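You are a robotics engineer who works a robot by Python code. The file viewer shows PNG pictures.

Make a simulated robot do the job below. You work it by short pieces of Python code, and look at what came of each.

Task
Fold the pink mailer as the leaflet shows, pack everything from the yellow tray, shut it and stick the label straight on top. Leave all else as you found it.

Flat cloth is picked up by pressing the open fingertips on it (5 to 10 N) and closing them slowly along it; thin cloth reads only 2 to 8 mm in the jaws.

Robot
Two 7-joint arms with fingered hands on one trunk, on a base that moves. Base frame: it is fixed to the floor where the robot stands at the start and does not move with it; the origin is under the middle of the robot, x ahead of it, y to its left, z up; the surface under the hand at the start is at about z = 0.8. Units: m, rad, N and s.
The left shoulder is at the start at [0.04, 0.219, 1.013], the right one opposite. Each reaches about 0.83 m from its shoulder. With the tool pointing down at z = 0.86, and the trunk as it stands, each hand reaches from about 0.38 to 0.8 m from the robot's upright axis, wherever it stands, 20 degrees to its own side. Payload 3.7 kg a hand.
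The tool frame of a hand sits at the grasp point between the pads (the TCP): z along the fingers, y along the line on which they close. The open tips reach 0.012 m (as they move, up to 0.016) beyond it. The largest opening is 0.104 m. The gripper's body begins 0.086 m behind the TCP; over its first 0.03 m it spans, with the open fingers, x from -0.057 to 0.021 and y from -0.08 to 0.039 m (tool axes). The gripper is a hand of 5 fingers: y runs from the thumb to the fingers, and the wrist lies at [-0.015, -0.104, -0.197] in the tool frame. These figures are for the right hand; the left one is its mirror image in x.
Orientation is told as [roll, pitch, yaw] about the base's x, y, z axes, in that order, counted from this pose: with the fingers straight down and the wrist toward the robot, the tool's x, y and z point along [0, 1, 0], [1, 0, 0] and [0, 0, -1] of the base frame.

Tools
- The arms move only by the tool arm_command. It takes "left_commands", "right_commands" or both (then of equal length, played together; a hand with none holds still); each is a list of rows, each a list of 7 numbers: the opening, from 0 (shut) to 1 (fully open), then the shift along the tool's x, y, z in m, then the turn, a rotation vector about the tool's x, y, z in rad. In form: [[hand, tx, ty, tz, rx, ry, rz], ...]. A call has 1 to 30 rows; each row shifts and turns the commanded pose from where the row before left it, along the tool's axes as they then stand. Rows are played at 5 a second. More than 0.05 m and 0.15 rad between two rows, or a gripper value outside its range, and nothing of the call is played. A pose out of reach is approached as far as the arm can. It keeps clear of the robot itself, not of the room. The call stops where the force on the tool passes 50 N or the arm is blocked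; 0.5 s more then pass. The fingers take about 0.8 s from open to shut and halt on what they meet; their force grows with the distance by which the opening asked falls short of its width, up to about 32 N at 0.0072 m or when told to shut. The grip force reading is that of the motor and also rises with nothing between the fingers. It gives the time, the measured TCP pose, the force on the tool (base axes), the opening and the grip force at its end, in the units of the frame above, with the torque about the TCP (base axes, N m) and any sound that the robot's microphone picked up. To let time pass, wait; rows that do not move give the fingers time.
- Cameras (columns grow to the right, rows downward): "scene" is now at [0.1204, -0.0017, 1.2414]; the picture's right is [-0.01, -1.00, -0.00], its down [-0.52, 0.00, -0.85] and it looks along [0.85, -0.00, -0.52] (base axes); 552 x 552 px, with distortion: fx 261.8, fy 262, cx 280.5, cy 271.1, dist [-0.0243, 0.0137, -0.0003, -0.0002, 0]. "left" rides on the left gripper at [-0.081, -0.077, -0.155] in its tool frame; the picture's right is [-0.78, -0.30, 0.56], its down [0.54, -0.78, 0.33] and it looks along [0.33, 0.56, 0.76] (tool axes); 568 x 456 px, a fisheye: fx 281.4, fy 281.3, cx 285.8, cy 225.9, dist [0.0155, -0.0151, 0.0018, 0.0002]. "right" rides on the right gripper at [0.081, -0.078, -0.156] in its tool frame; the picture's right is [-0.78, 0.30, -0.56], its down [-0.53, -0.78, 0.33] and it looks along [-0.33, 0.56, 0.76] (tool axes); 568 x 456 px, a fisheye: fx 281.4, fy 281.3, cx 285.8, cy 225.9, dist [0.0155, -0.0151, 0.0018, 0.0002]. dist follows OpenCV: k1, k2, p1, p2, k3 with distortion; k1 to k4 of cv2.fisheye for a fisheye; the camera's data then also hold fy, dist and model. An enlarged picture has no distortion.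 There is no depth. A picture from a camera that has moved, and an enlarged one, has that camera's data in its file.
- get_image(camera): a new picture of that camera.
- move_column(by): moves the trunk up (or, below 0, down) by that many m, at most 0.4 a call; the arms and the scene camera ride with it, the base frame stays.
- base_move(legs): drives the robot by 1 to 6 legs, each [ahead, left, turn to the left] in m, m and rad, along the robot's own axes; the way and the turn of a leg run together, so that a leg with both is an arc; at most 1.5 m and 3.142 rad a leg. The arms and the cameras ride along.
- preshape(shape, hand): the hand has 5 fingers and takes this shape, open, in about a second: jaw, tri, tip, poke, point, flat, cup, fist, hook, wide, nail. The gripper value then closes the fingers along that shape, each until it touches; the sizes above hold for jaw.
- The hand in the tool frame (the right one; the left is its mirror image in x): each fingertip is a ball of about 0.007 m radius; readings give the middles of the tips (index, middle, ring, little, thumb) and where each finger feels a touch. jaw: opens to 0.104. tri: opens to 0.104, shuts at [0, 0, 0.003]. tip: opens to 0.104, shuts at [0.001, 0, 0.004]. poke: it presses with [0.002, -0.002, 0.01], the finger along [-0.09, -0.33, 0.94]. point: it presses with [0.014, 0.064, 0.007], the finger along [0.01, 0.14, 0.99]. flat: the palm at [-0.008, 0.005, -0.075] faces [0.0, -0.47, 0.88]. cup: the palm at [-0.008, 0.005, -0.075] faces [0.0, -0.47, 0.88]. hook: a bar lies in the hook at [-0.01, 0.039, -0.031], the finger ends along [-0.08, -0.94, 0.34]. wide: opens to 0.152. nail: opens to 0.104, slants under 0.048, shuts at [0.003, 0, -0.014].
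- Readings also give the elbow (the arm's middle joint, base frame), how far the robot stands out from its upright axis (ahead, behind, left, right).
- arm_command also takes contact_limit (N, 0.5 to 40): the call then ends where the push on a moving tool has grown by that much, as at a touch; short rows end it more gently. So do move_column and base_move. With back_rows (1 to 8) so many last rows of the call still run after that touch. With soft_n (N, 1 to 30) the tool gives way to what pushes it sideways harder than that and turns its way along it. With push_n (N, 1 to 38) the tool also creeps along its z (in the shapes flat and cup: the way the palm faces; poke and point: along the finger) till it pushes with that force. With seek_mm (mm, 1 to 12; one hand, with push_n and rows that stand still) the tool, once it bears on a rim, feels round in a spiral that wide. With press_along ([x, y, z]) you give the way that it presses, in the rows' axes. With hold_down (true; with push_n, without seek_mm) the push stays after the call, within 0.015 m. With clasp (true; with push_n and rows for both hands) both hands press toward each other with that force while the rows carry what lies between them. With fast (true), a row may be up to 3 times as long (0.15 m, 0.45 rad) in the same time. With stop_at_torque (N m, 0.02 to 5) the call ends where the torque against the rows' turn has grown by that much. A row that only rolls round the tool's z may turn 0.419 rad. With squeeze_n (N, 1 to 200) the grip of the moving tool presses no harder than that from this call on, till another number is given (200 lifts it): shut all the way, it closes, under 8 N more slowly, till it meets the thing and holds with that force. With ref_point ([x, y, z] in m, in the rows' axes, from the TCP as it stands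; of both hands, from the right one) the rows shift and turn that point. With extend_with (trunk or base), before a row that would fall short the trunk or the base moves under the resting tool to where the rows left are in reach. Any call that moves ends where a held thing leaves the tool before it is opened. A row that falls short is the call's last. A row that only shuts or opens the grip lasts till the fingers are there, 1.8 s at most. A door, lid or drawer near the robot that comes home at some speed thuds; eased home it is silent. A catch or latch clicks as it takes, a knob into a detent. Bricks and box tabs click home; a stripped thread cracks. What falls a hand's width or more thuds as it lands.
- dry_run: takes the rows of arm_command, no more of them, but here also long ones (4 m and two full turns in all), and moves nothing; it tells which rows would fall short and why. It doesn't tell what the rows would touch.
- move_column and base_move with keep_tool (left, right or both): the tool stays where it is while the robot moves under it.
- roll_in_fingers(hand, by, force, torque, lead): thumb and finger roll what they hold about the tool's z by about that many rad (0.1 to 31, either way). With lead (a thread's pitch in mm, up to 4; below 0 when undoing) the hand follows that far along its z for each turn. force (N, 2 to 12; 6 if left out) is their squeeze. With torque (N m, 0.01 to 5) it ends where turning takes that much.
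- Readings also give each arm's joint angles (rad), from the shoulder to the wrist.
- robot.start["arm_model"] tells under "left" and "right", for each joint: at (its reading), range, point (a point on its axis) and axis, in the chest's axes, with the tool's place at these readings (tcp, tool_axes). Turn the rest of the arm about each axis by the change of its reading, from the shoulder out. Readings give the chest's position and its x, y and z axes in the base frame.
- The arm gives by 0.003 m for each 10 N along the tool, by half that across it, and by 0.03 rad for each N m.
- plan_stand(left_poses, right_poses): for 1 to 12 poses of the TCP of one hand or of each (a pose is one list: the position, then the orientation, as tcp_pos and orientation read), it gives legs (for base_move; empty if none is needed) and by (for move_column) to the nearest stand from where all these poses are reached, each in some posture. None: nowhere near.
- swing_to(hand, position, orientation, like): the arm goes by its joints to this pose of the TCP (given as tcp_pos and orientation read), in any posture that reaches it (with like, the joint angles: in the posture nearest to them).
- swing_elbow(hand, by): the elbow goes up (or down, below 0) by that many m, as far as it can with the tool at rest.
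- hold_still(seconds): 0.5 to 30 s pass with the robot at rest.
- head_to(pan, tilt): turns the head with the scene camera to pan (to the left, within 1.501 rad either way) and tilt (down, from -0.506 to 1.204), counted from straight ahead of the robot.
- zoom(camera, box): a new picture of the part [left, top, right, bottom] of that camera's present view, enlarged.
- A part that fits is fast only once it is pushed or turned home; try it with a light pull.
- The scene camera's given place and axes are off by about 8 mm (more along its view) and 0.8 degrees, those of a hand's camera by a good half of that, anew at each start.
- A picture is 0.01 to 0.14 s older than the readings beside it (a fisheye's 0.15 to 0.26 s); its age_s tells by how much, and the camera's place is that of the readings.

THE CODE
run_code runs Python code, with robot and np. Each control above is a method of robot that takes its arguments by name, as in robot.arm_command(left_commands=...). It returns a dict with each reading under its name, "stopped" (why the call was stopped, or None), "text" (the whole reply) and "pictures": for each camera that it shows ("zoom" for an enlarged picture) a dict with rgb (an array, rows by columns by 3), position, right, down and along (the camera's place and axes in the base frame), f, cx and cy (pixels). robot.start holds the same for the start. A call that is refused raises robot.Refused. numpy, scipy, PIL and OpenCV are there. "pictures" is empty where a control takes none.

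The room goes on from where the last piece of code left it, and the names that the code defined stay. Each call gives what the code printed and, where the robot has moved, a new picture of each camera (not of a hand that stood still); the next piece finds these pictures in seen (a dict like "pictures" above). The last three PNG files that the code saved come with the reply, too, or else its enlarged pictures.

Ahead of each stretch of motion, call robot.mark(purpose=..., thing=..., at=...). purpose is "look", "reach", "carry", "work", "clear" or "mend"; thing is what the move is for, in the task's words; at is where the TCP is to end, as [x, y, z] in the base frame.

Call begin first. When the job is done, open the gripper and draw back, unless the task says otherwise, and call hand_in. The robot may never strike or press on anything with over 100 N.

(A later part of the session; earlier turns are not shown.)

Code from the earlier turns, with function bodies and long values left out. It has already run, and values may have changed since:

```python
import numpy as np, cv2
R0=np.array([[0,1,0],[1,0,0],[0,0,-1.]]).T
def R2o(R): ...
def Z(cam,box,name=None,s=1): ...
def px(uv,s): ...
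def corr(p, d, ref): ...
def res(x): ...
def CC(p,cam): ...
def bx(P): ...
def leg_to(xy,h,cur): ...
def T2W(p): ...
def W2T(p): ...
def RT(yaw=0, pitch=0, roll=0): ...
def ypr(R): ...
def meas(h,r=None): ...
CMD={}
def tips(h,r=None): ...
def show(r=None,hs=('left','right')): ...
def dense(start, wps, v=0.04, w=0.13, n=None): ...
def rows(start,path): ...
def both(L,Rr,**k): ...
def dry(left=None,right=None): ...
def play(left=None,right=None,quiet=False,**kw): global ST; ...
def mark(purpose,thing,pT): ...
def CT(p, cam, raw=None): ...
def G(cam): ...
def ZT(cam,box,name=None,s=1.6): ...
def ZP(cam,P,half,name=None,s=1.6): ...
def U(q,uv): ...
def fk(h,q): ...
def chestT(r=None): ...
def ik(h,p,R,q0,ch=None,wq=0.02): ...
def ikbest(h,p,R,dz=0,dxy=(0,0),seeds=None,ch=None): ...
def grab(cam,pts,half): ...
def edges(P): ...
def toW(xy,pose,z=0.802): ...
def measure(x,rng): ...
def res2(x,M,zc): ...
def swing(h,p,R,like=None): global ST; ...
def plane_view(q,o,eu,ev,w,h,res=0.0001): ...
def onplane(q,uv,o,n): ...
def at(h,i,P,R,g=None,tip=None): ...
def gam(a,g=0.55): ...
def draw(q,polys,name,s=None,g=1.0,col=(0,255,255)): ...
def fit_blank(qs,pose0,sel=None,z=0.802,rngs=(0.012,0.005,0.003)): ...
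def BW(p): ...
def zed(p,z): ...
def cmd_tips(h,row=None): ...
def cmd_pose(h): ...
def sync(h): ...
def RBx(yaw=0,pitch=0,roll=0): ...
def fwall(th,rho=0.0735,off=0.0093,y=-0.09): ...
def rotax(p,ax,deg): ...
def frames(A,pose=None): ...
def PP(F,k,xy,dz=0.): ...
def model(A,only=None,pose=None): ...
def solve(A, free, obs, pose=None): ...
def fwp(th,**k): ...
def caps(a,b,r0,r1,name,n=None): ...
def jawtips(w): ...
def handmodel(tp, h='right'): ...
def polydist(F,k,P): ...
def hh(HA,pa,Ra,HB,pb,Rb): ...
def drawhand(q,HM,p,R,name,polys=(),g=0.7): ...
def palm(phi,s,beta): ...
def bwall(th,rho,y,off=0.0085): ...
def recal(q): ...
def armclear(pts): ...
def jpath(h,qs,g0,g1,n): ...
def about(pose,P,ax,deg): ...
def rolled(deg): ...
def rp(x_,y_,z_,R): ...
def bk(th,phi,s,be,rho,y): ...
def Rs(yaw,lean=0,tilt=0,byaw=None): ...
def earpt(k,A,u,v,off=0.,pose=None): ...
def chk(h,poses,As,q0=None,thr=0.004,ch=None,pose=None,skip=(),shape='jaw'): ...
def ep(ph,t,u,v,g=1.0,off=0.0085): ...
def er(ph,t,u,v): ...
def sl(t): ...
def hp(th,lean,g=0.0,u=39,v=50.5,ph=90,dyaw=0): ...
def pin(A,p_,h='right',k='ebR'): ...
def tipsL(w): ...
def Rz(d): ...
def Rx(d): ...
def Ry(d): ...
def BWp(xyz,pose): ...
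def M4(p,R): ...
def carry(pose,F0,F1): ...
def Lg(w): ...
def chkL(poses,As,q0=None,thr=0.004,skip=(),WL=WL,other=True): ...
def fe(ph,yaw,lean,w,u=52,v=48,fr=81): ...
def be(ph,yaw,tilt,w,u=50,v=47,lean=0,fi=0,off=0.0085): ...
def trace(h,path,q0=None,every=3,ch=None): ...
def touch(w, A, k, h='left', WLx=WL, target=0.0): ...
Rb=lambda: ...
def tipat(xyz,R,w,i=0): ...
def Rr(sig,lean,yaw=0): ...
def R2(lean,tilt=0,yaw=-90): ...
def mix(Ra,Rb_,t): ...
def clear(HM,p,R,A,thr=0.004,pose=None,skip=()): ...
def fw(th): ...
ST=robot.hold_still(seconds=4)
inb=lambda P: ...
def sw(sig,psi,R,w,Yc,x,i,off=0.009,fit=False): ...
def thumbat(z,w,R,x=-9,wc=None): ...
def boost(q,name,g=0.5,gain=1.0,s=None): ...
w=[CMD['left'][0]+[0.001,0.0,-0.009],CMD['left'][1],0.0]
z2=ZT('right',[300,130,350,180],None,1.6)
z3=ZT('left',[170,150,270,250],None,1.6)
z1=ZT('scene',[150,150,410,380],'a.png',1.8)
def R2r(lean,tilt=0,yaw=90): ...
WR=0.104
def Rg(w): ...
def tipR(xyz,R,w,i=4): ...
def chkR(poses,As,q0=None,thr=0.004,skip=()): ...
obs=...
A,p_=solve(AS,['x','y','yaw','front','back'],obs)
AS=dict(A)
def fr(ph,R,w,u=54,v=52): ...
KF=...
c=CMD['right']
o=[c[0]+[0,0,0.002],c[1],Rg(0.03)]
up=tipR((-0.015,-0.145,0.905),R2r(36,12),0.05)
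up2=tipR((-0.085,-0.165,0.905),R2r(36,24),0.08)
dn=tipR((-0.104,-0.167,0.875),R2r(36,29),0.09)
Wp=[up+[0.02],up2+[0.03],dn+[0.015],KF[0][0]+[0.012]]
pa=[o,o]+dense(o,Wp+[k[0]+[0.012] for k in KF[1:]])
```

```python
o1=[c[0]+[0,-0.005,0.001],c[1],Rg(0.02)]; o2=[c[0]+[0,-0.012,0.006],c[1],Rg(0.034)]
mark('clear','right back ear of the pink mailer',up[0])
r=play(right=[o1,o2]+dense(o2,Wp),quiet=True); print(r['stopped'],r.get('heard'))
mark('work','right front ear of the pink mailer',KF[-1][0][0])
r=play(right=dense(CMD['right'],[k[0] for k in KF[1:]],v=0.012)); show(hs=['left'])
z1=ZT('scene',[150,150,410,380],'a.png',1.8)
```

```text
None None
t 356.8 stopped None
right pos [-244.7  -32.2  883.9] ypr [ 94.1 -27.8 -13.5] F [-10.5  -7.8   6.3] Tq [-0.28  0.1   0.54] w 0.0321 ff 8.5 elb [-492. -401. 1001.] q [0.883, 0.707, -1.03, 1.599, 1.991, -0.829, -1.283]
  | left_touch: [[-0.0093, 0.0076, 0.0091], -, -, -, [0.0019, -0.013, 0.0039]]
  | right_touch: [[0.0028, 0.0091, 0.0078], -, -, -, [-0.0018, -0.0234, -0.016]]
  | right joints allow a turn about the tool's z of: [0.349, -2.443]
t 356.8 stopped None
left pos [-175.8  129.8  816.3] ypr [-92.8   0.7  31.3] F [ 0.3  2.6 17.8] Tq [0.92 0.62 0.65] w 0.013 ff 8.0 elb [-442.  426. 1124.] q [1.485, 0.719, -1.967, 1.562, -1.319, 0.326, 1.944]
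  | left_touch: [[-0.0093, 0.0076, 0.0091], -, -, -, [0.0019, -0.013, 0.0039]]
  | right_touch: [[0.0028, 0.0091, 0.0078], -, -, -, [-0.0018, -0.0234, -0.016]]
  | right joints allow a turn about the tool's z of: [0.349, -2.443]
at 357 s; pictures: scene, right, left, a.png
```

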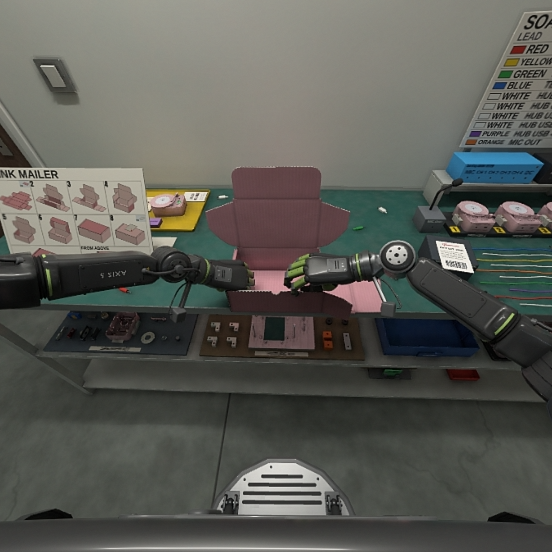

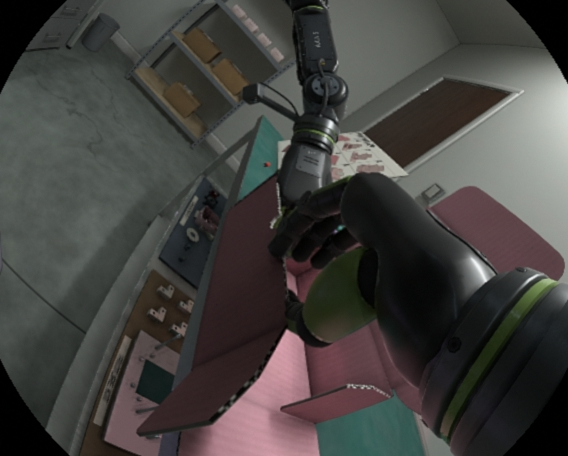

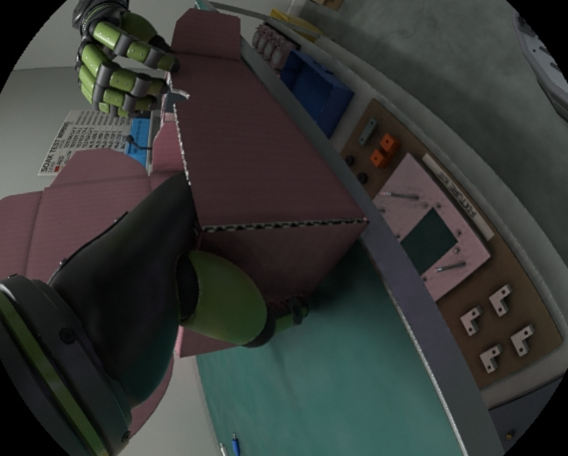

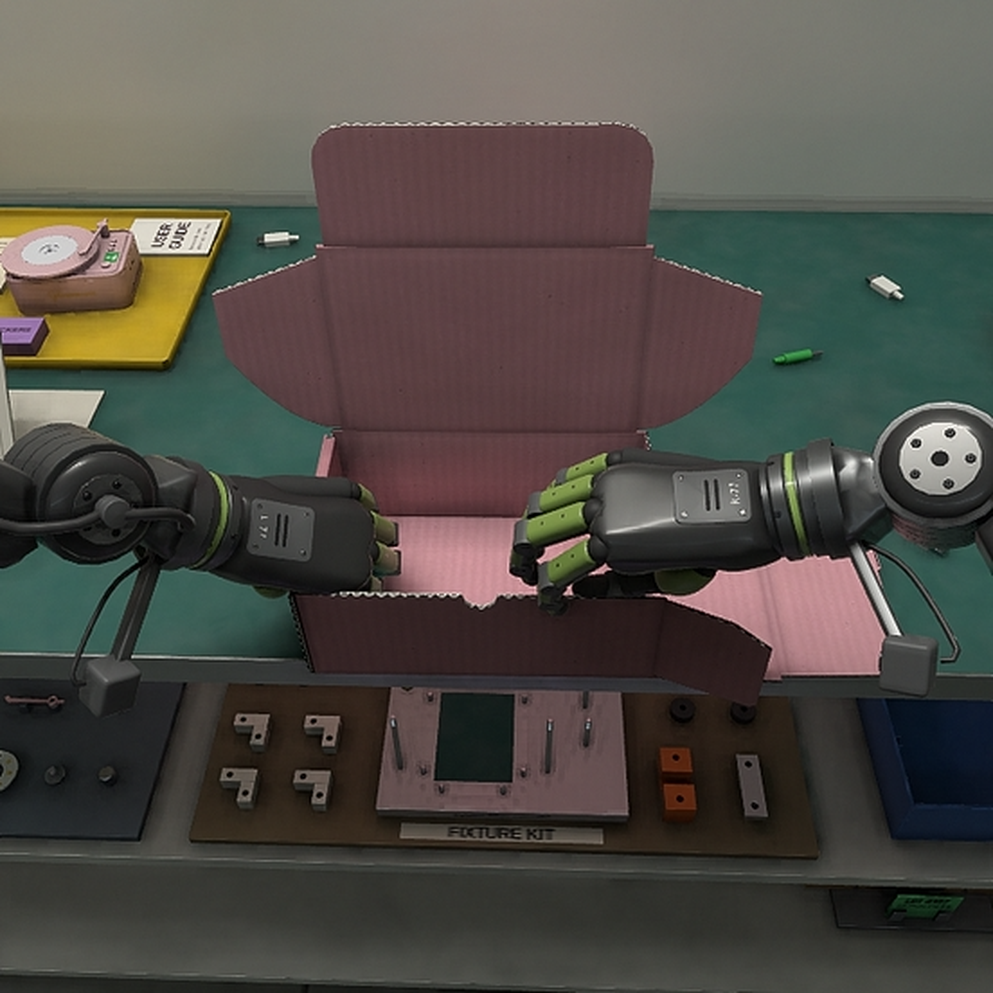

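```python
print(tips('right'), ST['right_fingertips'], CMD['right'][0])
z2=ZT('right',[120,170,420,450],None,1.6); boost(z2,'b.png',0.7,1.2)
z3=ZT('left',[90,0,400,260],None,1.6); boost(z3,'c.png',0.7,1.2)
obs=[(z1,(762,294),'wR',(268.4,-180.5)),(z1,(212,294),'wL',(268.4,180.5)),(z1,(299,593),'front',(-156.7,115.3)),(z1,(479,607),'front',(-146,0)),(z1,(312,672),'base',(-74.2,117.5)),(z1,(332,431),'back',(157,115.3)),(z1,(648,431),'back',(157,-115.3)),(z1,(667,599),'front',(-156.7,-115.3)),(z1,(770,647),'efR',(-138.8,-184.4)),(z1,(779,681),'owR',(-75.4,-201.5)),(z1,(653,675),'base',(-74.2,-115.3))]
A,p_=solve(dict(AS,efR=-20),['x','y','yaw','front','back','efR','roll'],obs)
draw(z1,model(A,pose=p_),'a.png')
```

```text
[[-0.25268074 -0.02350017  0.88829988]
 [-0.23530893 -0.00887895  0.89555936]
 [-0.21908518 -0.00902818  0.90250974]
 [-0.20769634 -0.01428815  0.91589395]
 [-0.23750108 -0.0412037   0.88565356]] [[0.0072, 0.0102, -0.0013], [-0.0107, 0.0254, 0.0028], [-0.028, 0.0275, 0.0], [-0.0421, 0.0284, -0.0117], [-0.0078, -0.0076, -0.0043]] [-0.23656376 -0.03408229  0.87610023]
{'x': -171.9, 'y': 23.1, 'yaw': -1.3, 'front': 91.0, 'back': 84.9, 'efR': -20.1, 'roll': -0.6} res mm [0.3 0.5 1.9 0.7 0.4 0.6 1.2 1.2 1.3 1.8 0.8]
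at 357 s; pictures: b.png, c.png, a.png
```

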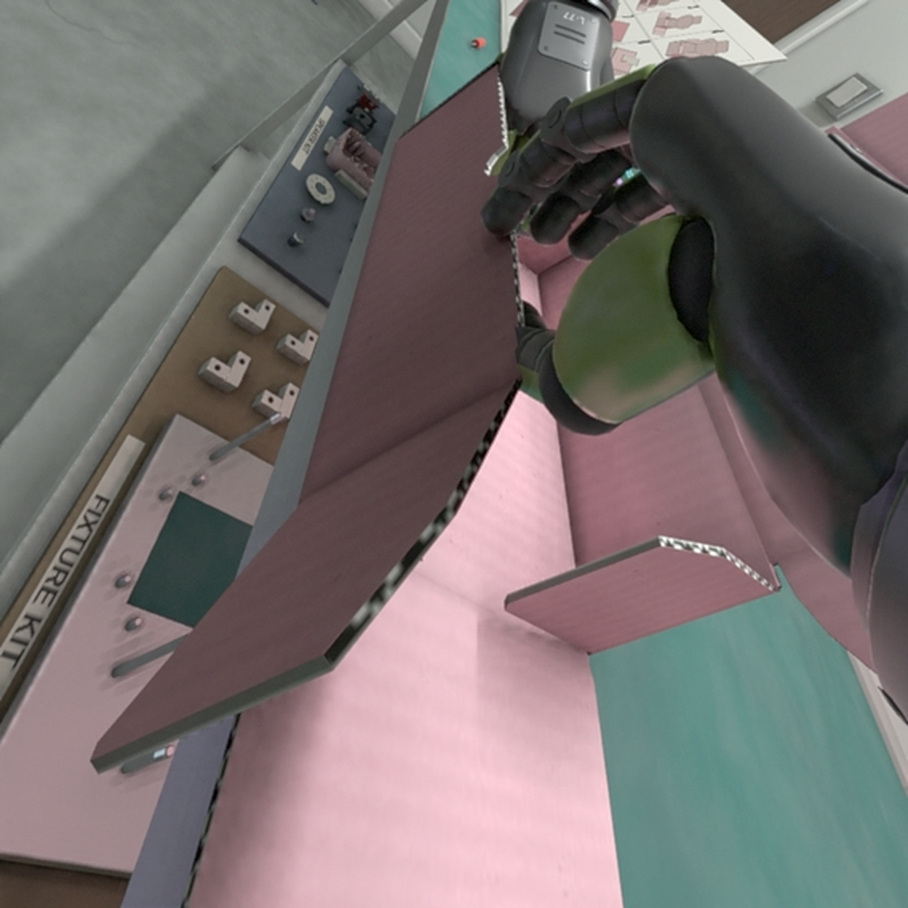

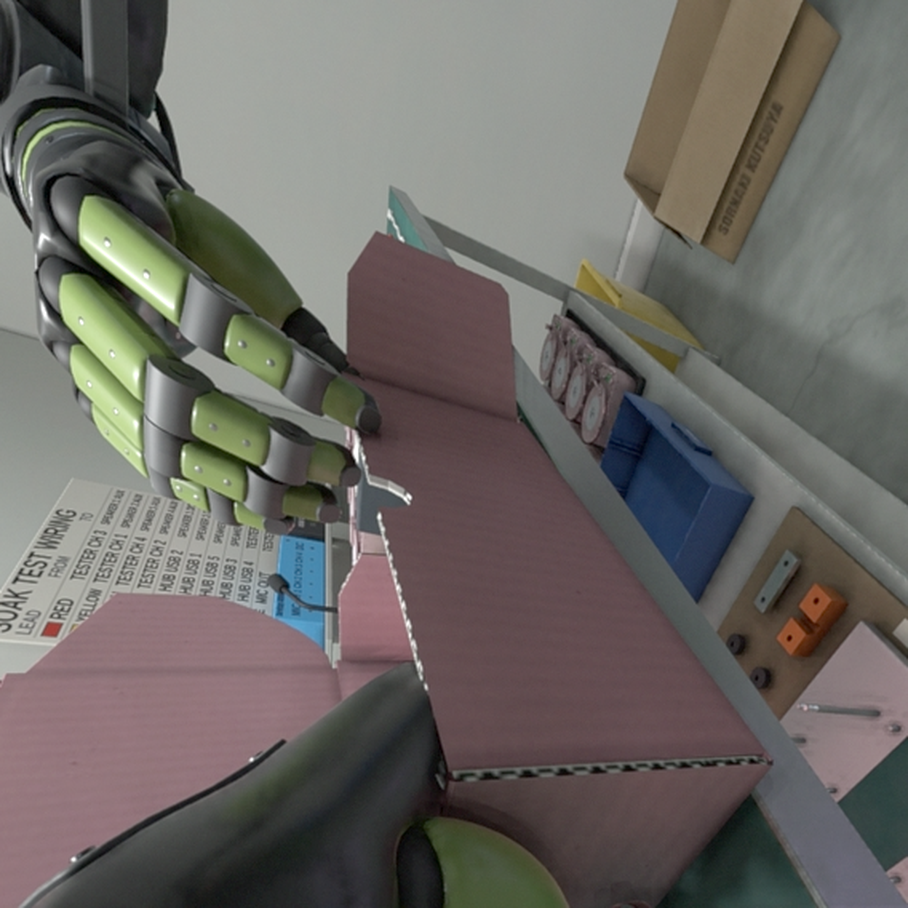

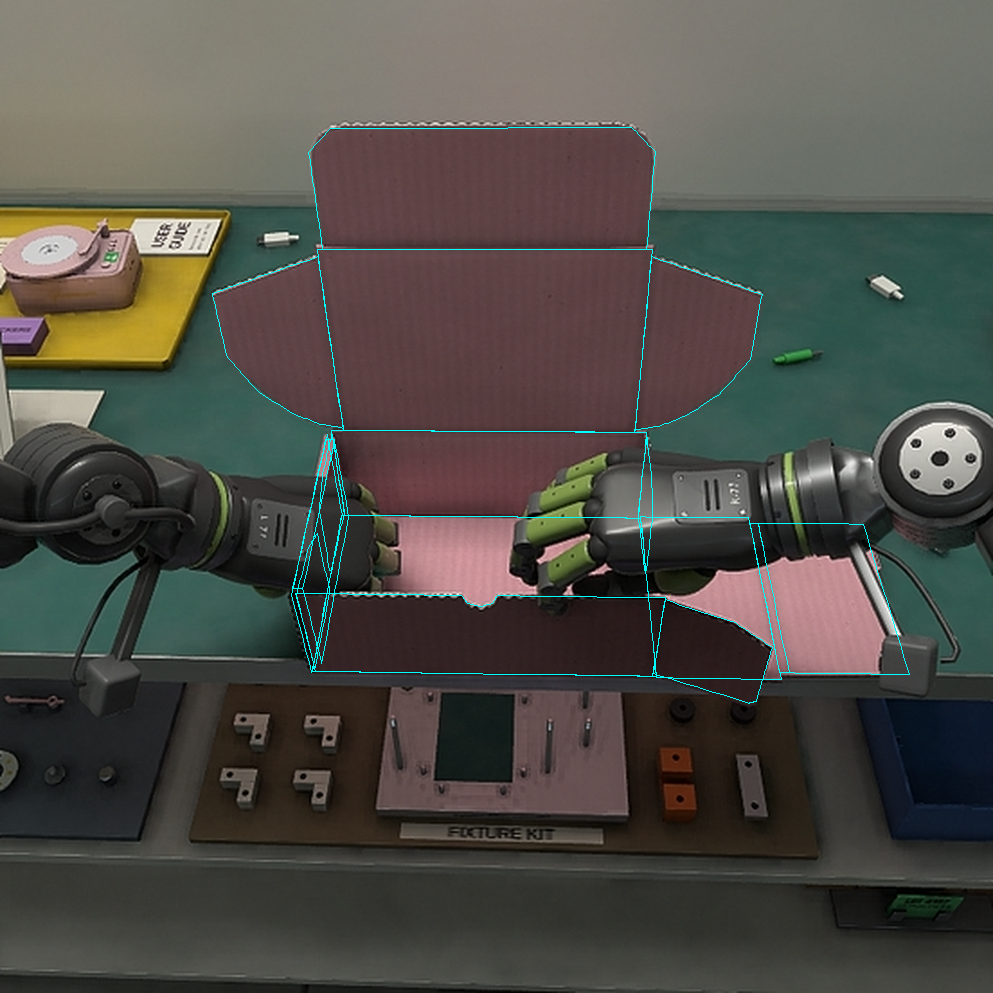

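```python
BL=p_.copy()
pl0,Rl0=meas('left'); pr0,Rr0=meas('right')
Rl=R2(28,0); tgt=BW((-0.002,0.1135,0.858))
l1=[pl0+[0,0.004,0.001],Rl0,Lg(0.0)]; l2=[pl0+[0,0.007,0.010],Rl0,Lg(0.024)]; l3=[tgt,Rl,Lg(0.026)]
r1=[pr0+[-0.002,-0.002,0.004],Rr0,Rg(0.05)]; r2=[pr0+[-0.004,-0.008,0.022],Rr0,Rg(0.06)]; r3=[pr0+[-0.03,-0.05,0.04],R2r(22,28),Rg(0.07)]
mark('mend','right front ear of the pink mailer',r3[0])
pl=dense(CMD['left'],[l1],n=3)+dense(l1,[l2],n=3)+dense(l2,[l3],n=4)
pr=dense(CMD['right'],[r1],n=3)+dense(r1,[r2],n=3)+dense(r2,[r3],n=4)
r=play(pl,pr)
z1=ZT('scene',[150,150,410,380],'a.png',1.8)
```

```text
t 357.8 stopped stopped in row 3 (right hand): the held thing left the tool; the commanded pose is now the measured one
left pos [-173.7  132.5  816.6] ypr [-92.3   1.3  31.2] F [0.3 1.1 2.8] Tq [ 0.14 -0.04  0.02] w 0.0117 ff 8.4 elb [-441.  426. 1132.] q [1.522, 0.716, -2.007, 1.58, -1.36, 0.316, 2.011]
right pos [-242.2  -31.9  884.4] ypr [ 93.7 -27.7 -13.8] F [-0.7 -0.3 -0.7] Tq [ 0.01 -0.01 -0.01] w 0.0492 ff 0.1 elb [-493. -404.  999.] q [0.883, 0.714, -1.028, 1.616, 1.977, -0.817, -1.269]
  | left_touch: [[-0.0076, 0.0075, 0.0074], [0.0115, 0.0066, 0.0033], -, [0.0423, 0.0063, -0.0105], [0.0005, -0.0052, 0.0014]]
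  | left joints allow a turn about the tool's z of: [4.363, 0.0]
  | right joints allow a turn about the tool's z of: [0.349, -2.443]
  | stopped in row 3 (right hand): the held thing left the tool; the commanded pose is now the measured one
at 358 s; pictures: scene, right, a.png
```

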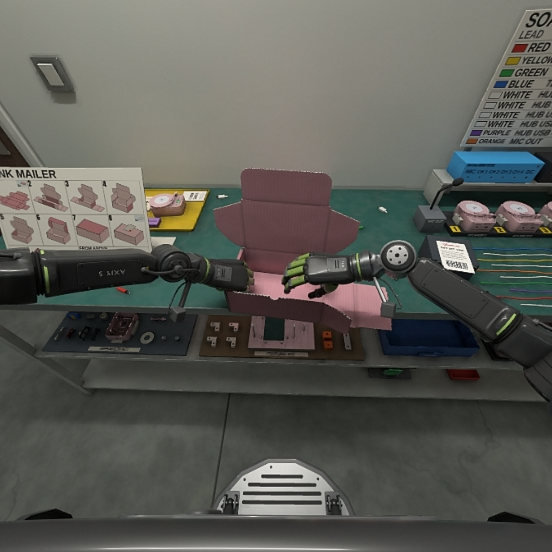

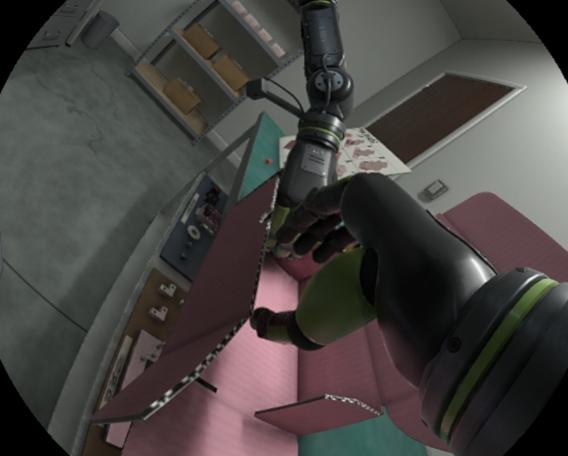

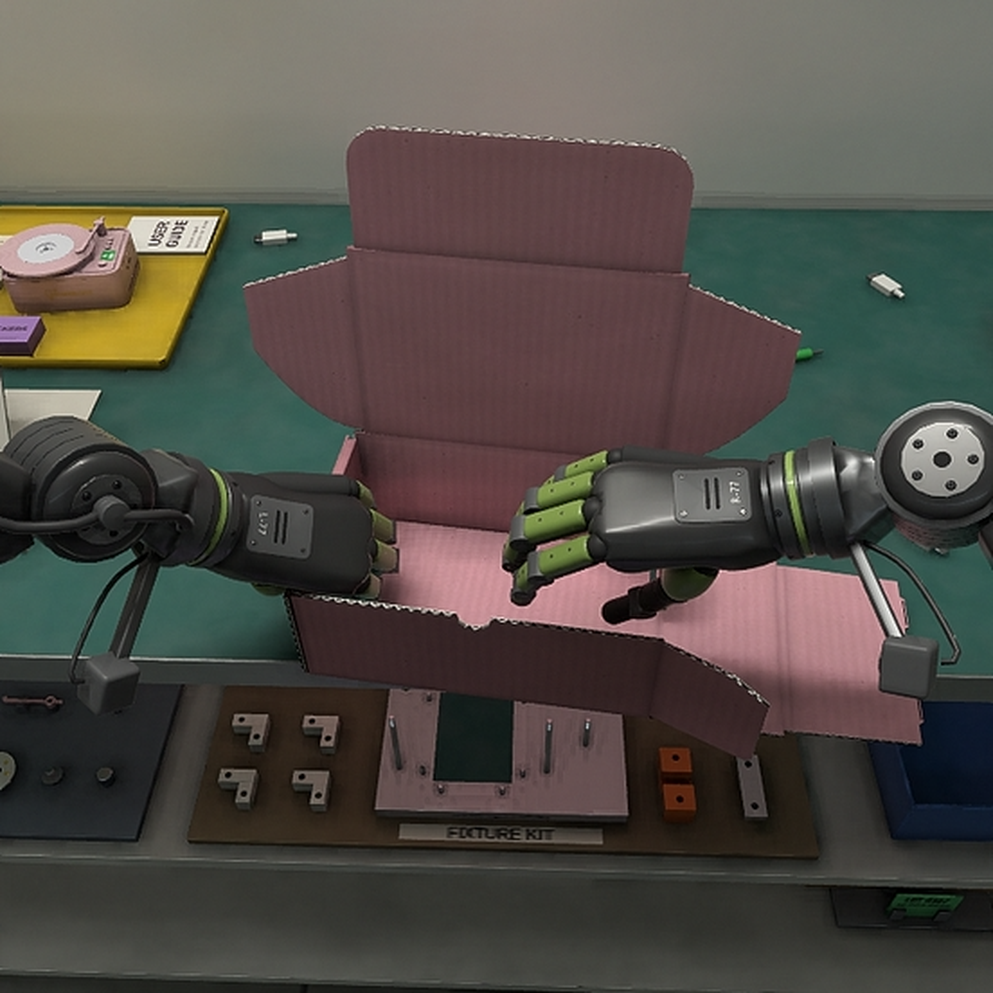

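```python
obs=[(z1,(801,333),'wR',(268.4,-180.5)),(z1,(244,287),'wL',(268.4,180.5)),(z1,(295,594),'front',(-156.7,115.3)),(z1,(474,627),'front',(-146,0)),(z1,(305,671),'base',(-74.2,117.5)),(z1,(359,430),'back',(157,115.3)),(z1,(664,639),'front',(-156.7,-115.3)),(z1,(769,705),'efR',(-138.8,-184.4)),(z1,(785,735),'owR',(-75.4,-201.5)),(z1,(920,746),'iwR',(-69.9,-288.6)),(z1,(900,581),'iwR',(69.9,-288.6)),(z1,(649,714),'base',(-74.2,-115.3))]
A,p_=solve(dict(AS,efR=-20),['x','y','yaw','front','back','efR','roll','pitch','dz'],obs)
A,p_=solve(dict(AS,efR=-20),['x','y','yaw','front','back','efR'],obs)
draw(z1,model(A,pose=p_),'a.png')
F=frames(A,p_); print(((tips('left')-F['base'][:3,3])@F['base'][:3,:3]*1000).round())
z3=ZT('left',[130,120,400,380],None,1.6); boost(z3,'b.png',0.7,1.2)
z2=ZT('right',[250,200,340,300],None,1.6); boost(z2,'c.png',0.6,1.3)
```

```text
{'x': -185.3, 'y': 16.4, 'yaw': -9.2, 'front': 90.9, 'back': 85.1, 'efR': -20.9, 'roll': -0.4, 'pitch': -0.1, 'dz': -1.6} res mm [0.6 1.1 1.6 0.3 2.5 1.9 0.5 0.2 0.9 1.4 1.2 1.2]
{'x': -186.3, 'y': 16.8, 'yaw': -8.9, 'front': 90.8, 'back': 85.3, 'efR': -21.1} res mm [1.6 1.5 1.9 0.5 1.8 2.5 0.3 0.5 0.7 1.4 1.7 1.2]
[[ -9. 105.  10.]
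 [  7. 106.  19.]
 [ 19. 105.  31.]
 [ 25. 107.  48.]
 [ -4. 126.  14.]]
at 358 s; pictures: a.png, b.png, c.png
```

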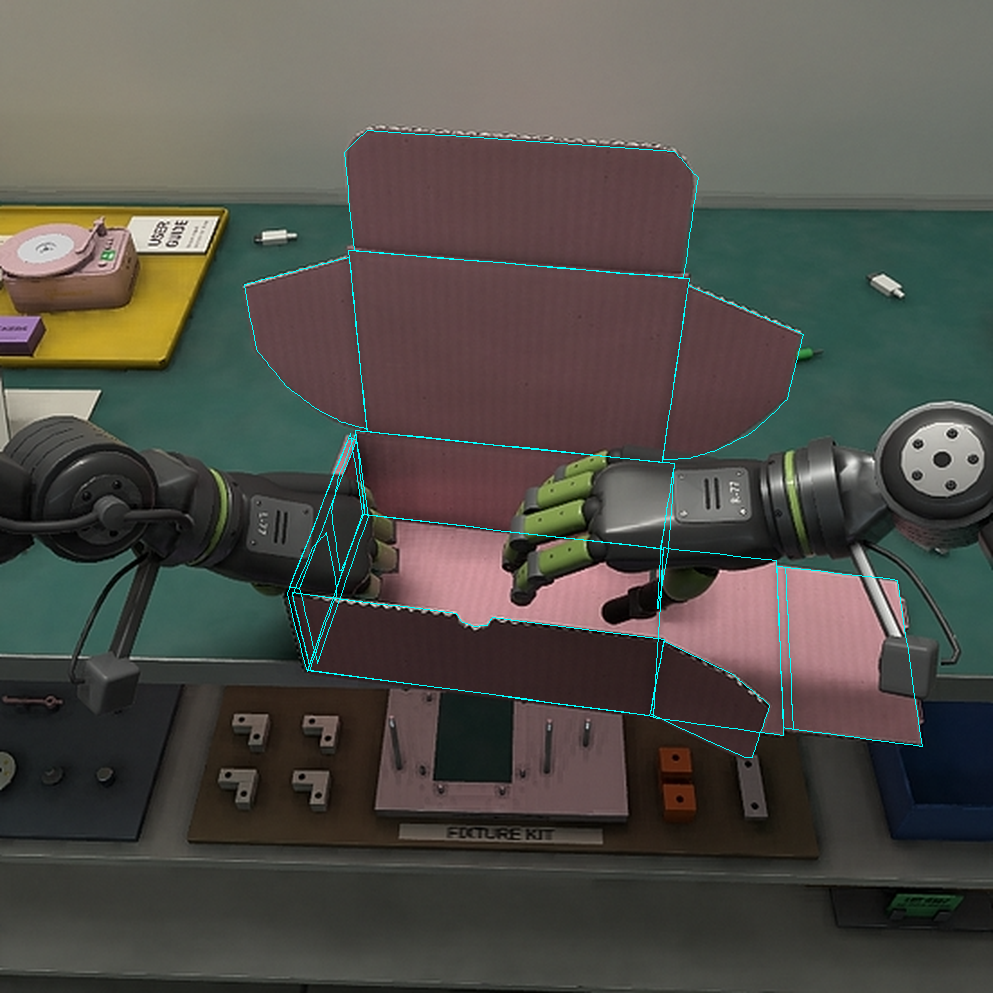

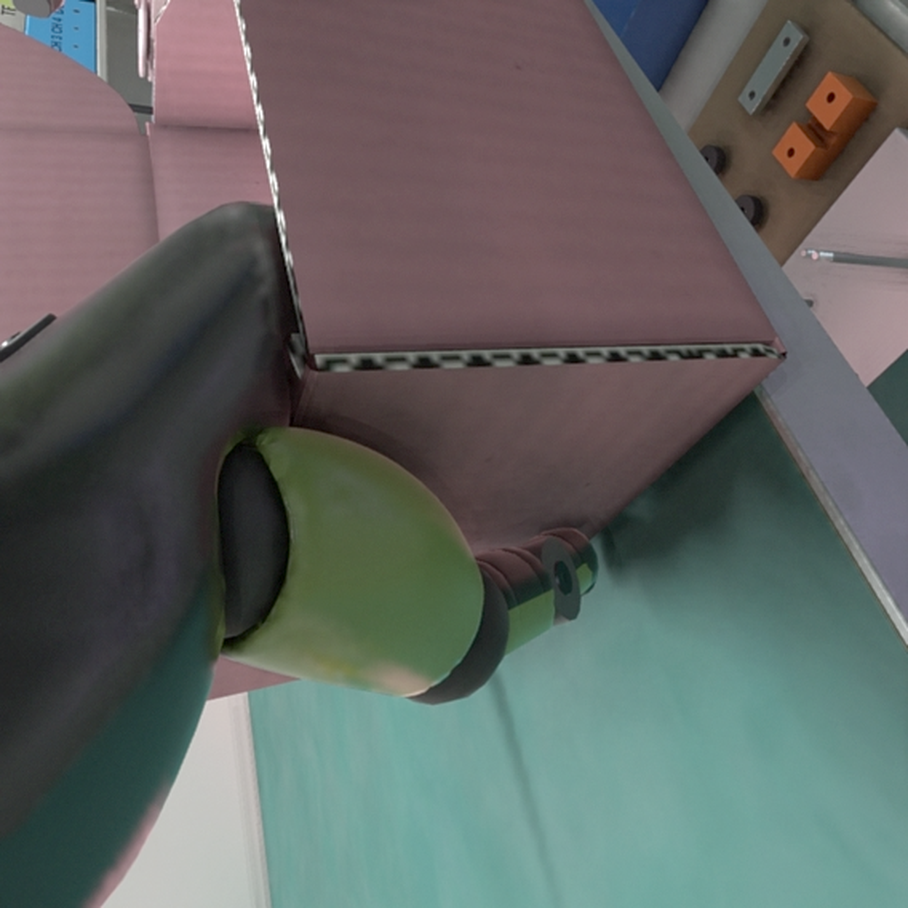

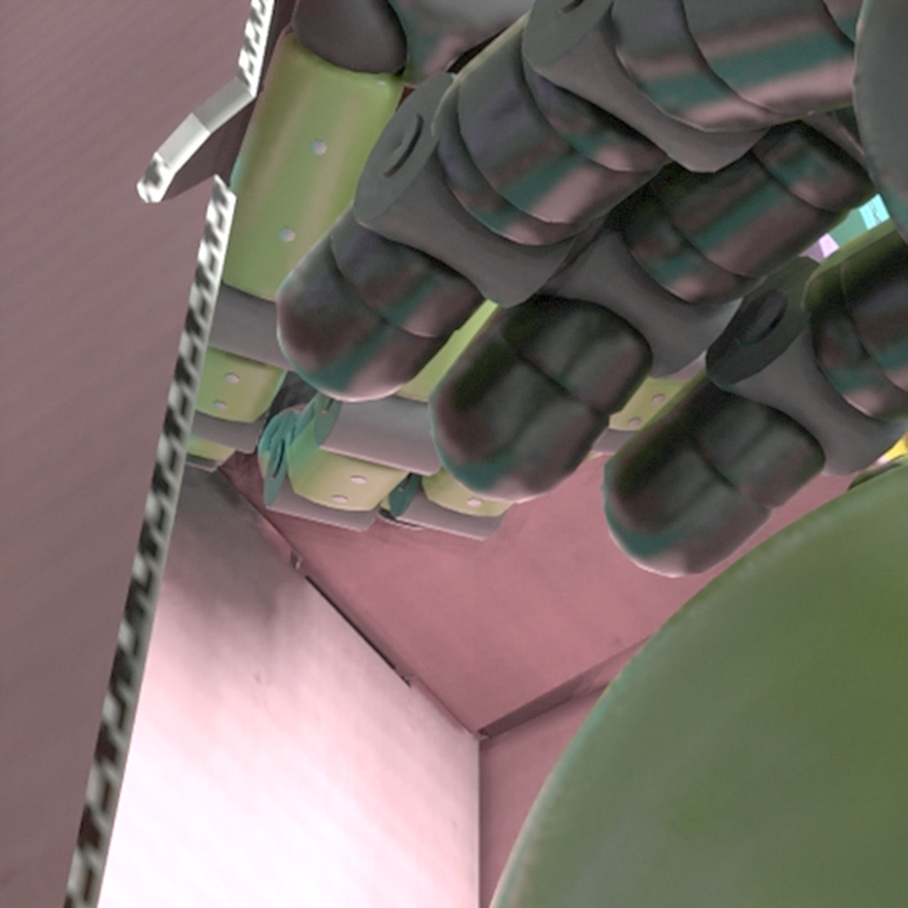

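```python
BL=p_.copy(); AS=dict(A)
pl0,Rl0=meas('left'); pr0,Rr0=meas('right')
Rl=R2(26,0); tgt=BW((0.0,0.1148,0.858))-Rl@[0,0.001,0.003]
l2=[pl0+[0,0.0,0.004],Rl0,Lg(0.026)]; l3=[tgt,Rl,Lg(0.026)]
r3=[pr0+[-0.02,-0.045,0.045],R2r(28,30),Rg(0.08)]
mark('mend','left wall of the pink mailer',tgt)
pl=[[pl0,Rl0,Lg(0.026)],l2]+dense(l2,[l3],n=4)
pr=dense(CMD['right'],[[pr0+[0,-0.005,0.02],Rr0,Rg(0.06)],r3],n=6)
r=play(pl,pr,quiet=True); print(r['stopped'])
r=play(left=[[tgt,Rl,0.0]]*5,squeeze_n=28,quiet=True); print(r['stopped'])
w=about(CMD['left'],tgt,(0,0,1),4.0); w[0]=w[0]+[0.0,0,-0.002]; w2=[w[0]+[0,-0.0005,-0.007],w[1],0.0]
r=play(left=dense(CMD['left'],[w],n=4)+dense(w,[w2],n=3)); show(hs=['right'])
z1=ZT('scene',[150,150,410,380],'a.png',1.8)
```

```text
None
None
t 364.1 stopped None
left pos [-169.8  130.4  860.5] ypr [-95.   -0.4  26.2] F [-2.1 -0.5 13.5] Tq [ 0.02 -0.07 -0.04] w 0.0028 ff 27.5 elb [-440.  427. 1132.] q [1.52, 0.728, -1.847, 1.515, -1.14, 0.557, 1.824]
  | left_touch: [[-0.0077, 0.0048, 0.0042], [0.0085, 0.0026, 0.0048], [0.0265, 0.0017, -0.0004], -, [-0.0012, -0.0049, 0.0025]]
  | left joints allow a turn about the tool's z of: [4.363, -0.175]
t 364.1 stopped None
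right pos [-263.1  -76.6  931. ] ypr [ 96.6 -26.4 -31.5] F [ 0.9 -1.   0.1] Tq [ 0.06 -0.01 -0.01] w 0.081 ff 0.0 elb [-548. -459. 1021.] q [0.78, 0.955, -0.932, 1.936, 1.873, -0.606, -1.29]
  | left_touch: [[-0.0077, 0.0048, 0.0042], [0.0085, 0.0026, 0.0048], [0.0265, 0.0017, -0.0004], -, [-0.0012, -0.0049, 0.0025]]
  | left joints allow a turn about the tool's z of: [4.363, -0.175]
at 364 s; pictures: scene, right, left, a.png
```

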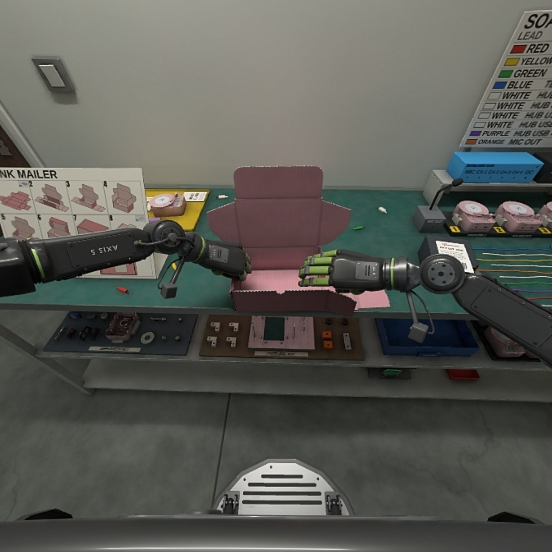

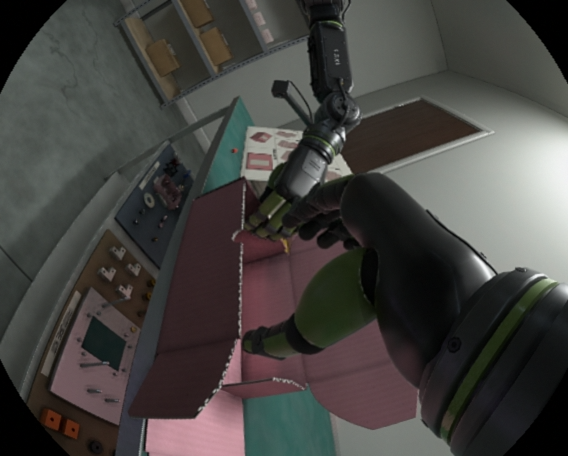

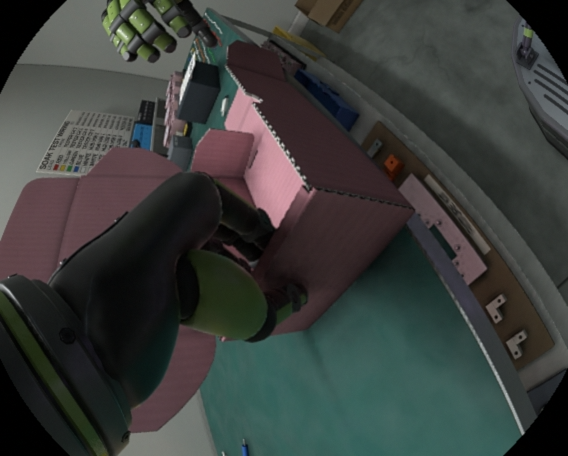

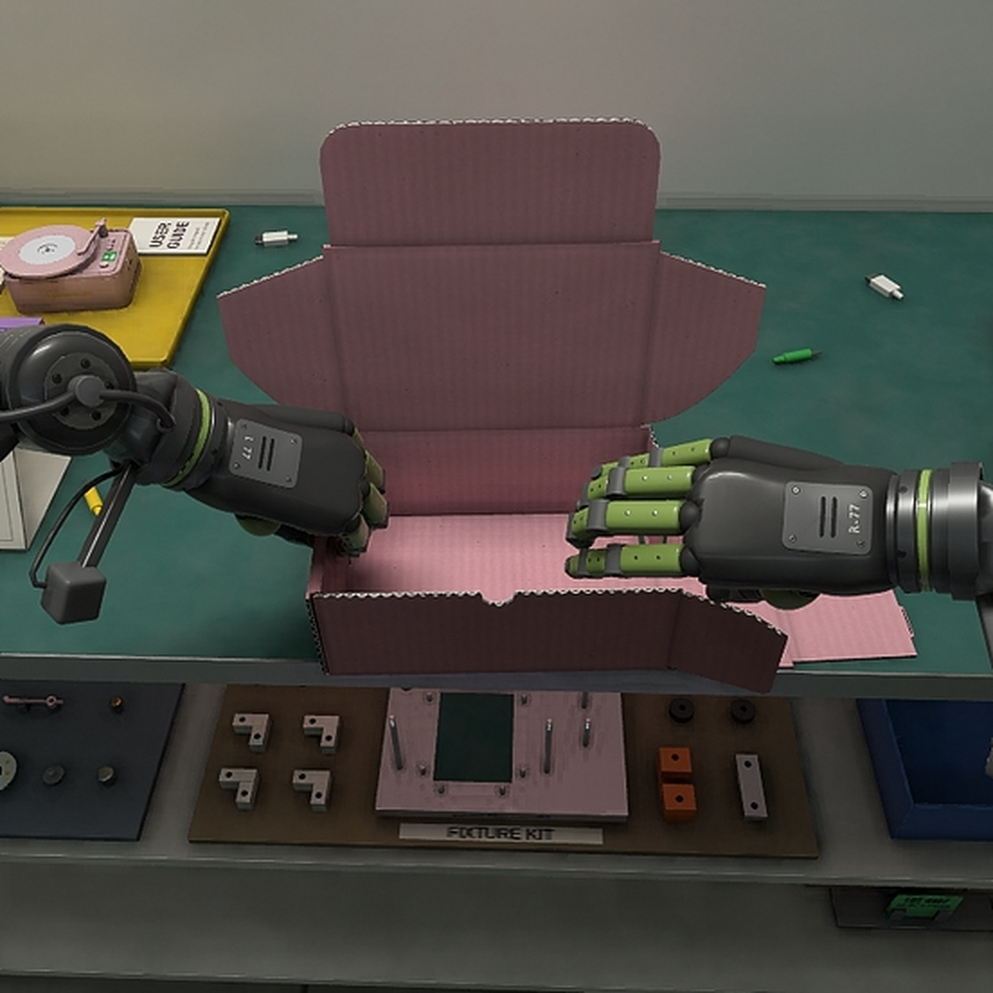

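```python
gr=CT(seen['right'],'right',seen['right']); gr['s']=1; gl=CT(seen['left'],'left',seen['left']); gl['s']=1
obs=[(z1,(767,286),'wR',(268.4,-180.5)),(z1,(218,297),'wL',(268.4,180.5)),(z1,(315,594),'front',(-156.7,115.3)),(z1,(498,604),'front',(-146,0)),(z1,(327,674),'base',(-74.2,117.5)),(z1,(649,425),'back',(157,-115.3)),(z1,(683,590),'front',(-156.7,-115.3)),(z1,(788,636),'efR',(-138.8,-184.4)),(z1,(794,665),'owR',(-75.4,-201.5)),(z1,(917,655),'iwR',(-69.9,-288.6)),(z1,(670,669),'base',(-74.2,-115.3)),
(gr,(198,416),'efR',(-138.8,-184.4)),(gr,(235,238),'front',(-146,0)),(gr,(274,379),'ebR',(138.8,-184.4)),(gl,(414,210),'base',(-74.2,117.5)),(gl,(306,329),'base',(74.2,117.5)),(gl,(310,189),'front',(-156.7,115.3))]
A,p_=solve(dict(AS,efR=-20),['x','y','yaw','front','back','efR','ebR','roll','dz','owR'],obs)
F=frames(A,p_); print(((tips('left')-F['base'][:3,3])@F['base'][:3,:3]*1000).round()); print(PP(F,'base',(0,117.5)),PP(F,'base',(0,-117.5)),PP(F,'iwR',(-69.9,-270)))
draw(z1,model(A,pose=p_),'a.png')
```

```text
{'x': -167.5, 'y': 15.1, 'yaw': 1.3, 'front': 91.1, 'back': 84.9, 'efR': -20.7, 'ebR': 84.8, 'roll': -0.1, 'dz': -0.6, 'owR': 0.5} res mm [0.6 1.  1.2 0.9 0.6 1.9 1.3 0.7 0.5 0.6 2.5 0.9 1.3 0.6 1.  2.2 0.6]
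[[ -4. 107.  54.]
 [  9. 108.  61.]
 [ 24. 105.  73.]
 [ 32. 108.  91.]
 [  2. 125.  58.]]
[-0.17010878  0.13258813  0.80023345] [-0.16494822 -0.10235495  0.80057837] [-0.23148266 -0.25634484  0.80217182]
at 364 s; pictures: a.png
```

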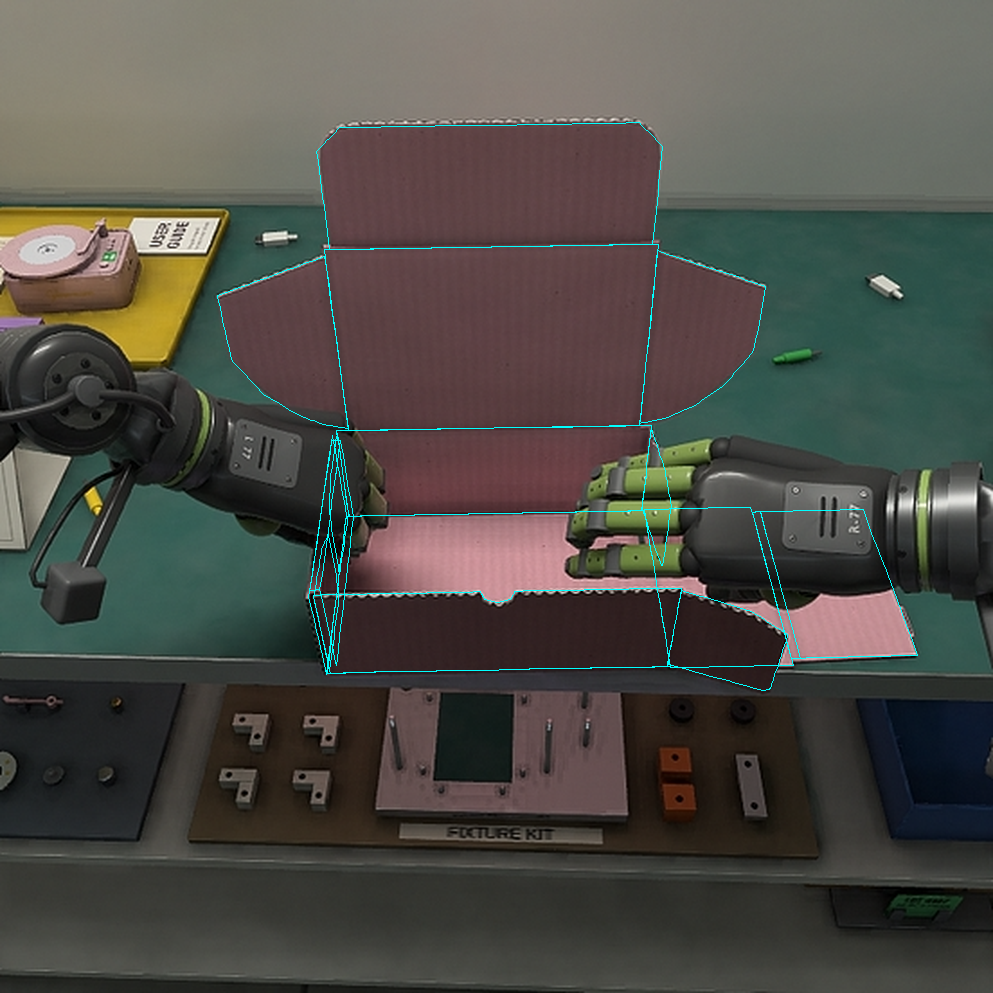

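```python
BL=p_.copy(); AS=dict(A,roll=0,dz=0,owR=0)
KF=[fr(-34,R2r(36,34),0.09,u=52),fr(-5,R2r(35,35),0.09,u=52),fr(25,R2r(33,35),0.09,u=52),fr(55,R2r(30,34),0.09,u=53),fr(88,R2r(26,32),0.08,u=54),fr(122,R2r(18,32),0.07,u=55),fr(155,R2r(10,32),0.065,u=55)]
a1=tipR((-0.118,-0.160,0.895),R2r(34,33),0.09); 
Wp=[a1+[0.025],KF[0][0]+[0.012]]
_=chkR(Wp+[k[0] for k in KF[1:]],[AS]*2+[k[1] for k in KF[1:]],thr=0.014)
pr=dense(CMD['right'],Wp); print([c for w in pr for c in clear(handmodel(jawtips(WR*w[2])),w[0],w[1],AS,0.006)])
pl=dense(CMD['left'],[[CMD['left'][0]+[0,-0.0005,-0.003],CMD['left'][1],0.0]],n=len(pr))
print(dry(right=pr+dense(pr[-1],[k[0] for k in KF[1:]],v=0.012)))
mark('mend','right front ear of the pink mailer',KF[0][0][0])
r=play(pl,pr)
```

```text
[-300. -105.  921.] q [ 0.56  1.   -0.72  1.91  2.17 -0.8  -1.78] e0 elb [-585. -469. 1005.] [] [] ring3-index1 171
[-294.  -98.  879.] q [ 0.48  0.92 -0.73  1.82  2.18 -0.81 -1.94] e0 elb [-587. -454.  980.] ['efR:thumb3 12(-126,-164,-21)'] [] ring3-index1 160
[-271. -111.  880.] q [ 0.53  0.88 -0.71  1.7   2.22 -0.91 -1.97] e0 elb [-573. -446.  977.] ['efR:thumb3 0(-126,-168,-9)'] [] ring3-index1 165
[-242. -111.  880.] q [ 0.62  0.81 -0.74  1.56  2.21 -0.98 -1.95] e0 elb [-548. -430.  976.] ['efR:thumb3 -0(-126,-168,-9)'] [] ring3-middle1 155
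[-217.  -96.  881.] q [ 0.72  0.74 -0.79  1.46  2.17 -1.   -1.87] e0 elb [-521. -411.  978.] ['front:index3 9(-174,-64,2)', 'efR:thumb3 -0(-127,-168,-9)'] [] ring3-middle1 133
[-199.  -72.  879.] q [ 0.81  0.66 -0.86  1.39  2.11 -0.99 -1.76] e0 elb [-496. -391.  982.] ['efR:thumb3 -0(-128,-167,-9)'] [] middle3-middle1 108
[-198.  -46.  879.] q [ 0.88  0.59 -0.92  1.32  2.1  -1.01 -1.61] e0 elb [-476. -372.  987.] ['efR:thumb3 0(-129,-167,-9)'] [] middle3-middle1 85
[-214.  -25.  879.] q [ 0.9   0.56 -0.97  1.33  2.1  -1.01 -1.46] e0 elb [-469. -364.  990.] ['front:index3 13(-169,-3,16)', 'efR:thumb3 -0(-129,-167,-9)'] [] ring3-middle1 68
[]
every row is in reach
right fingertips at the last pose, as now bent (base frame): [[0.434, -0.018, 0.899], [0.45, -0.023, 0.902], [0.465, -0.03, 0.908], [0.475, -0.04, 0.924], [0.424, -0.1, 0.851]]
t 366.5 stopped None
left pos [-170.9  129.7  859.5] ypr [-95.1  -0.3  26.3] F [-4.7  1.5 17.5] Tq [ 0.07 -0.05 -0.07] w 0.0023 ff 28.1 elb [-440.  427. 1132.] q [1.517, 0.728, -1.847, 1.513, -1.141, 0.555, 1.822]
right pos [-292.4  -97.3  877.9] ypr [112.7 -26.8 -41. ] F [-0.1  0.7  1.1] Tq [ 0.01 -0.04  0.02] w 0.0907 ff 0.1 elb [-584. -456.  986.] q [0.51, 0.939, -0.763, 1.822, 2.194, -0.789, -1.946]
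  | left_touch: [[-0.0055, 0.0044, 0.0042], [0.0103, 0.0034, 0.0037], [0.0273, 0.0021, 0.0003], [0.0409, 0.0005, -0.009], [-0.0005, -0.0055, 0.0022]]
  | left joints allow a turn about the tool's z of: [4.363, -0.175]
  | right joints allow a turn about the tool's z of: [2.094, -3.84]
at 367 s; pictures: scene, right
```

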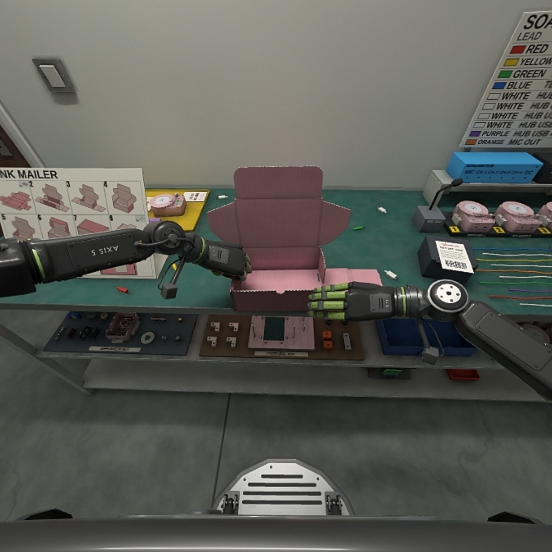

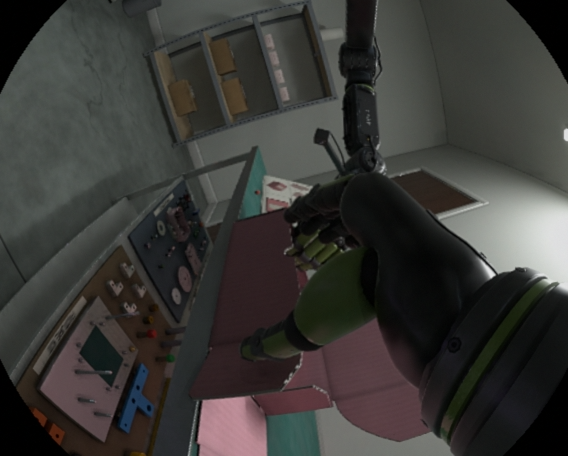

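```python
mark('work','right front ear of the pink mailer',KF[-1][0][0])
r=play(right=dense(CMD['right'],[k[0] for k in KF[1:]],v=0.008),contact_limit=7); show(hs=['left'])
z1=ZT('scene',[150,150,410,380],'a.png',1.8)
```

```text
t 373.8 stopped None
right pos [-211.8  -24.8  878.3] ypr [ 97.4 -31.6 -11.6] F [-0.3 -0.1 -0.5] Tq [-0.04 -0.04  0.02] w 0.0679 ff 0.0 elb [-465. -365.  993.] q [0.927, 0.571, -1.002, 1.318, 2.135, -1.002, -1.477]
  | left_touch: [[-0.0048, 0.0043, 0.0044], [0.01, 0.0031, 0.0043], [0.0272, 0.0019, -0.0005], [0.0411, 0.0007, -0.0091], [0.0002, -0.005, 0.0015]]
  | right_touch: [-, -, -, -, [0.0059, -0.0397, 0.0044]]
  | right joints allow a turn about the tool's z of: [0.698, -1.92]
t 373.8 stopped None
left pos [-170.6  129.7  859.3] ypr [-95.1  -0.3  26.3] F [-5.3  1.5 16.2] Tq [ 0.08 -0.06 -0.11] w 0.0026 ff 28.4 elb [-440.  427. 1132.] q [1.518, 0.728, -1.847, 1.515, -1.141, 0.557, 1.824]
  | left_touch: [[-0.0048, 0.0043, 0.0044], [0.01, 0.0031, 0.0043], [0.0272, 0.0019, -0.0005], [0.0411, 0.0007, -0.0091], [0.0002, -0.005, 0.0015]]
  | right_touch: [-, -, -, -, [0.0059, -0.0397, 0.0044]]
  | right joints allow a turn about the tool's z of: [0.698, -1.92]
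at 374 s; pictures: scene, right, a.png
```

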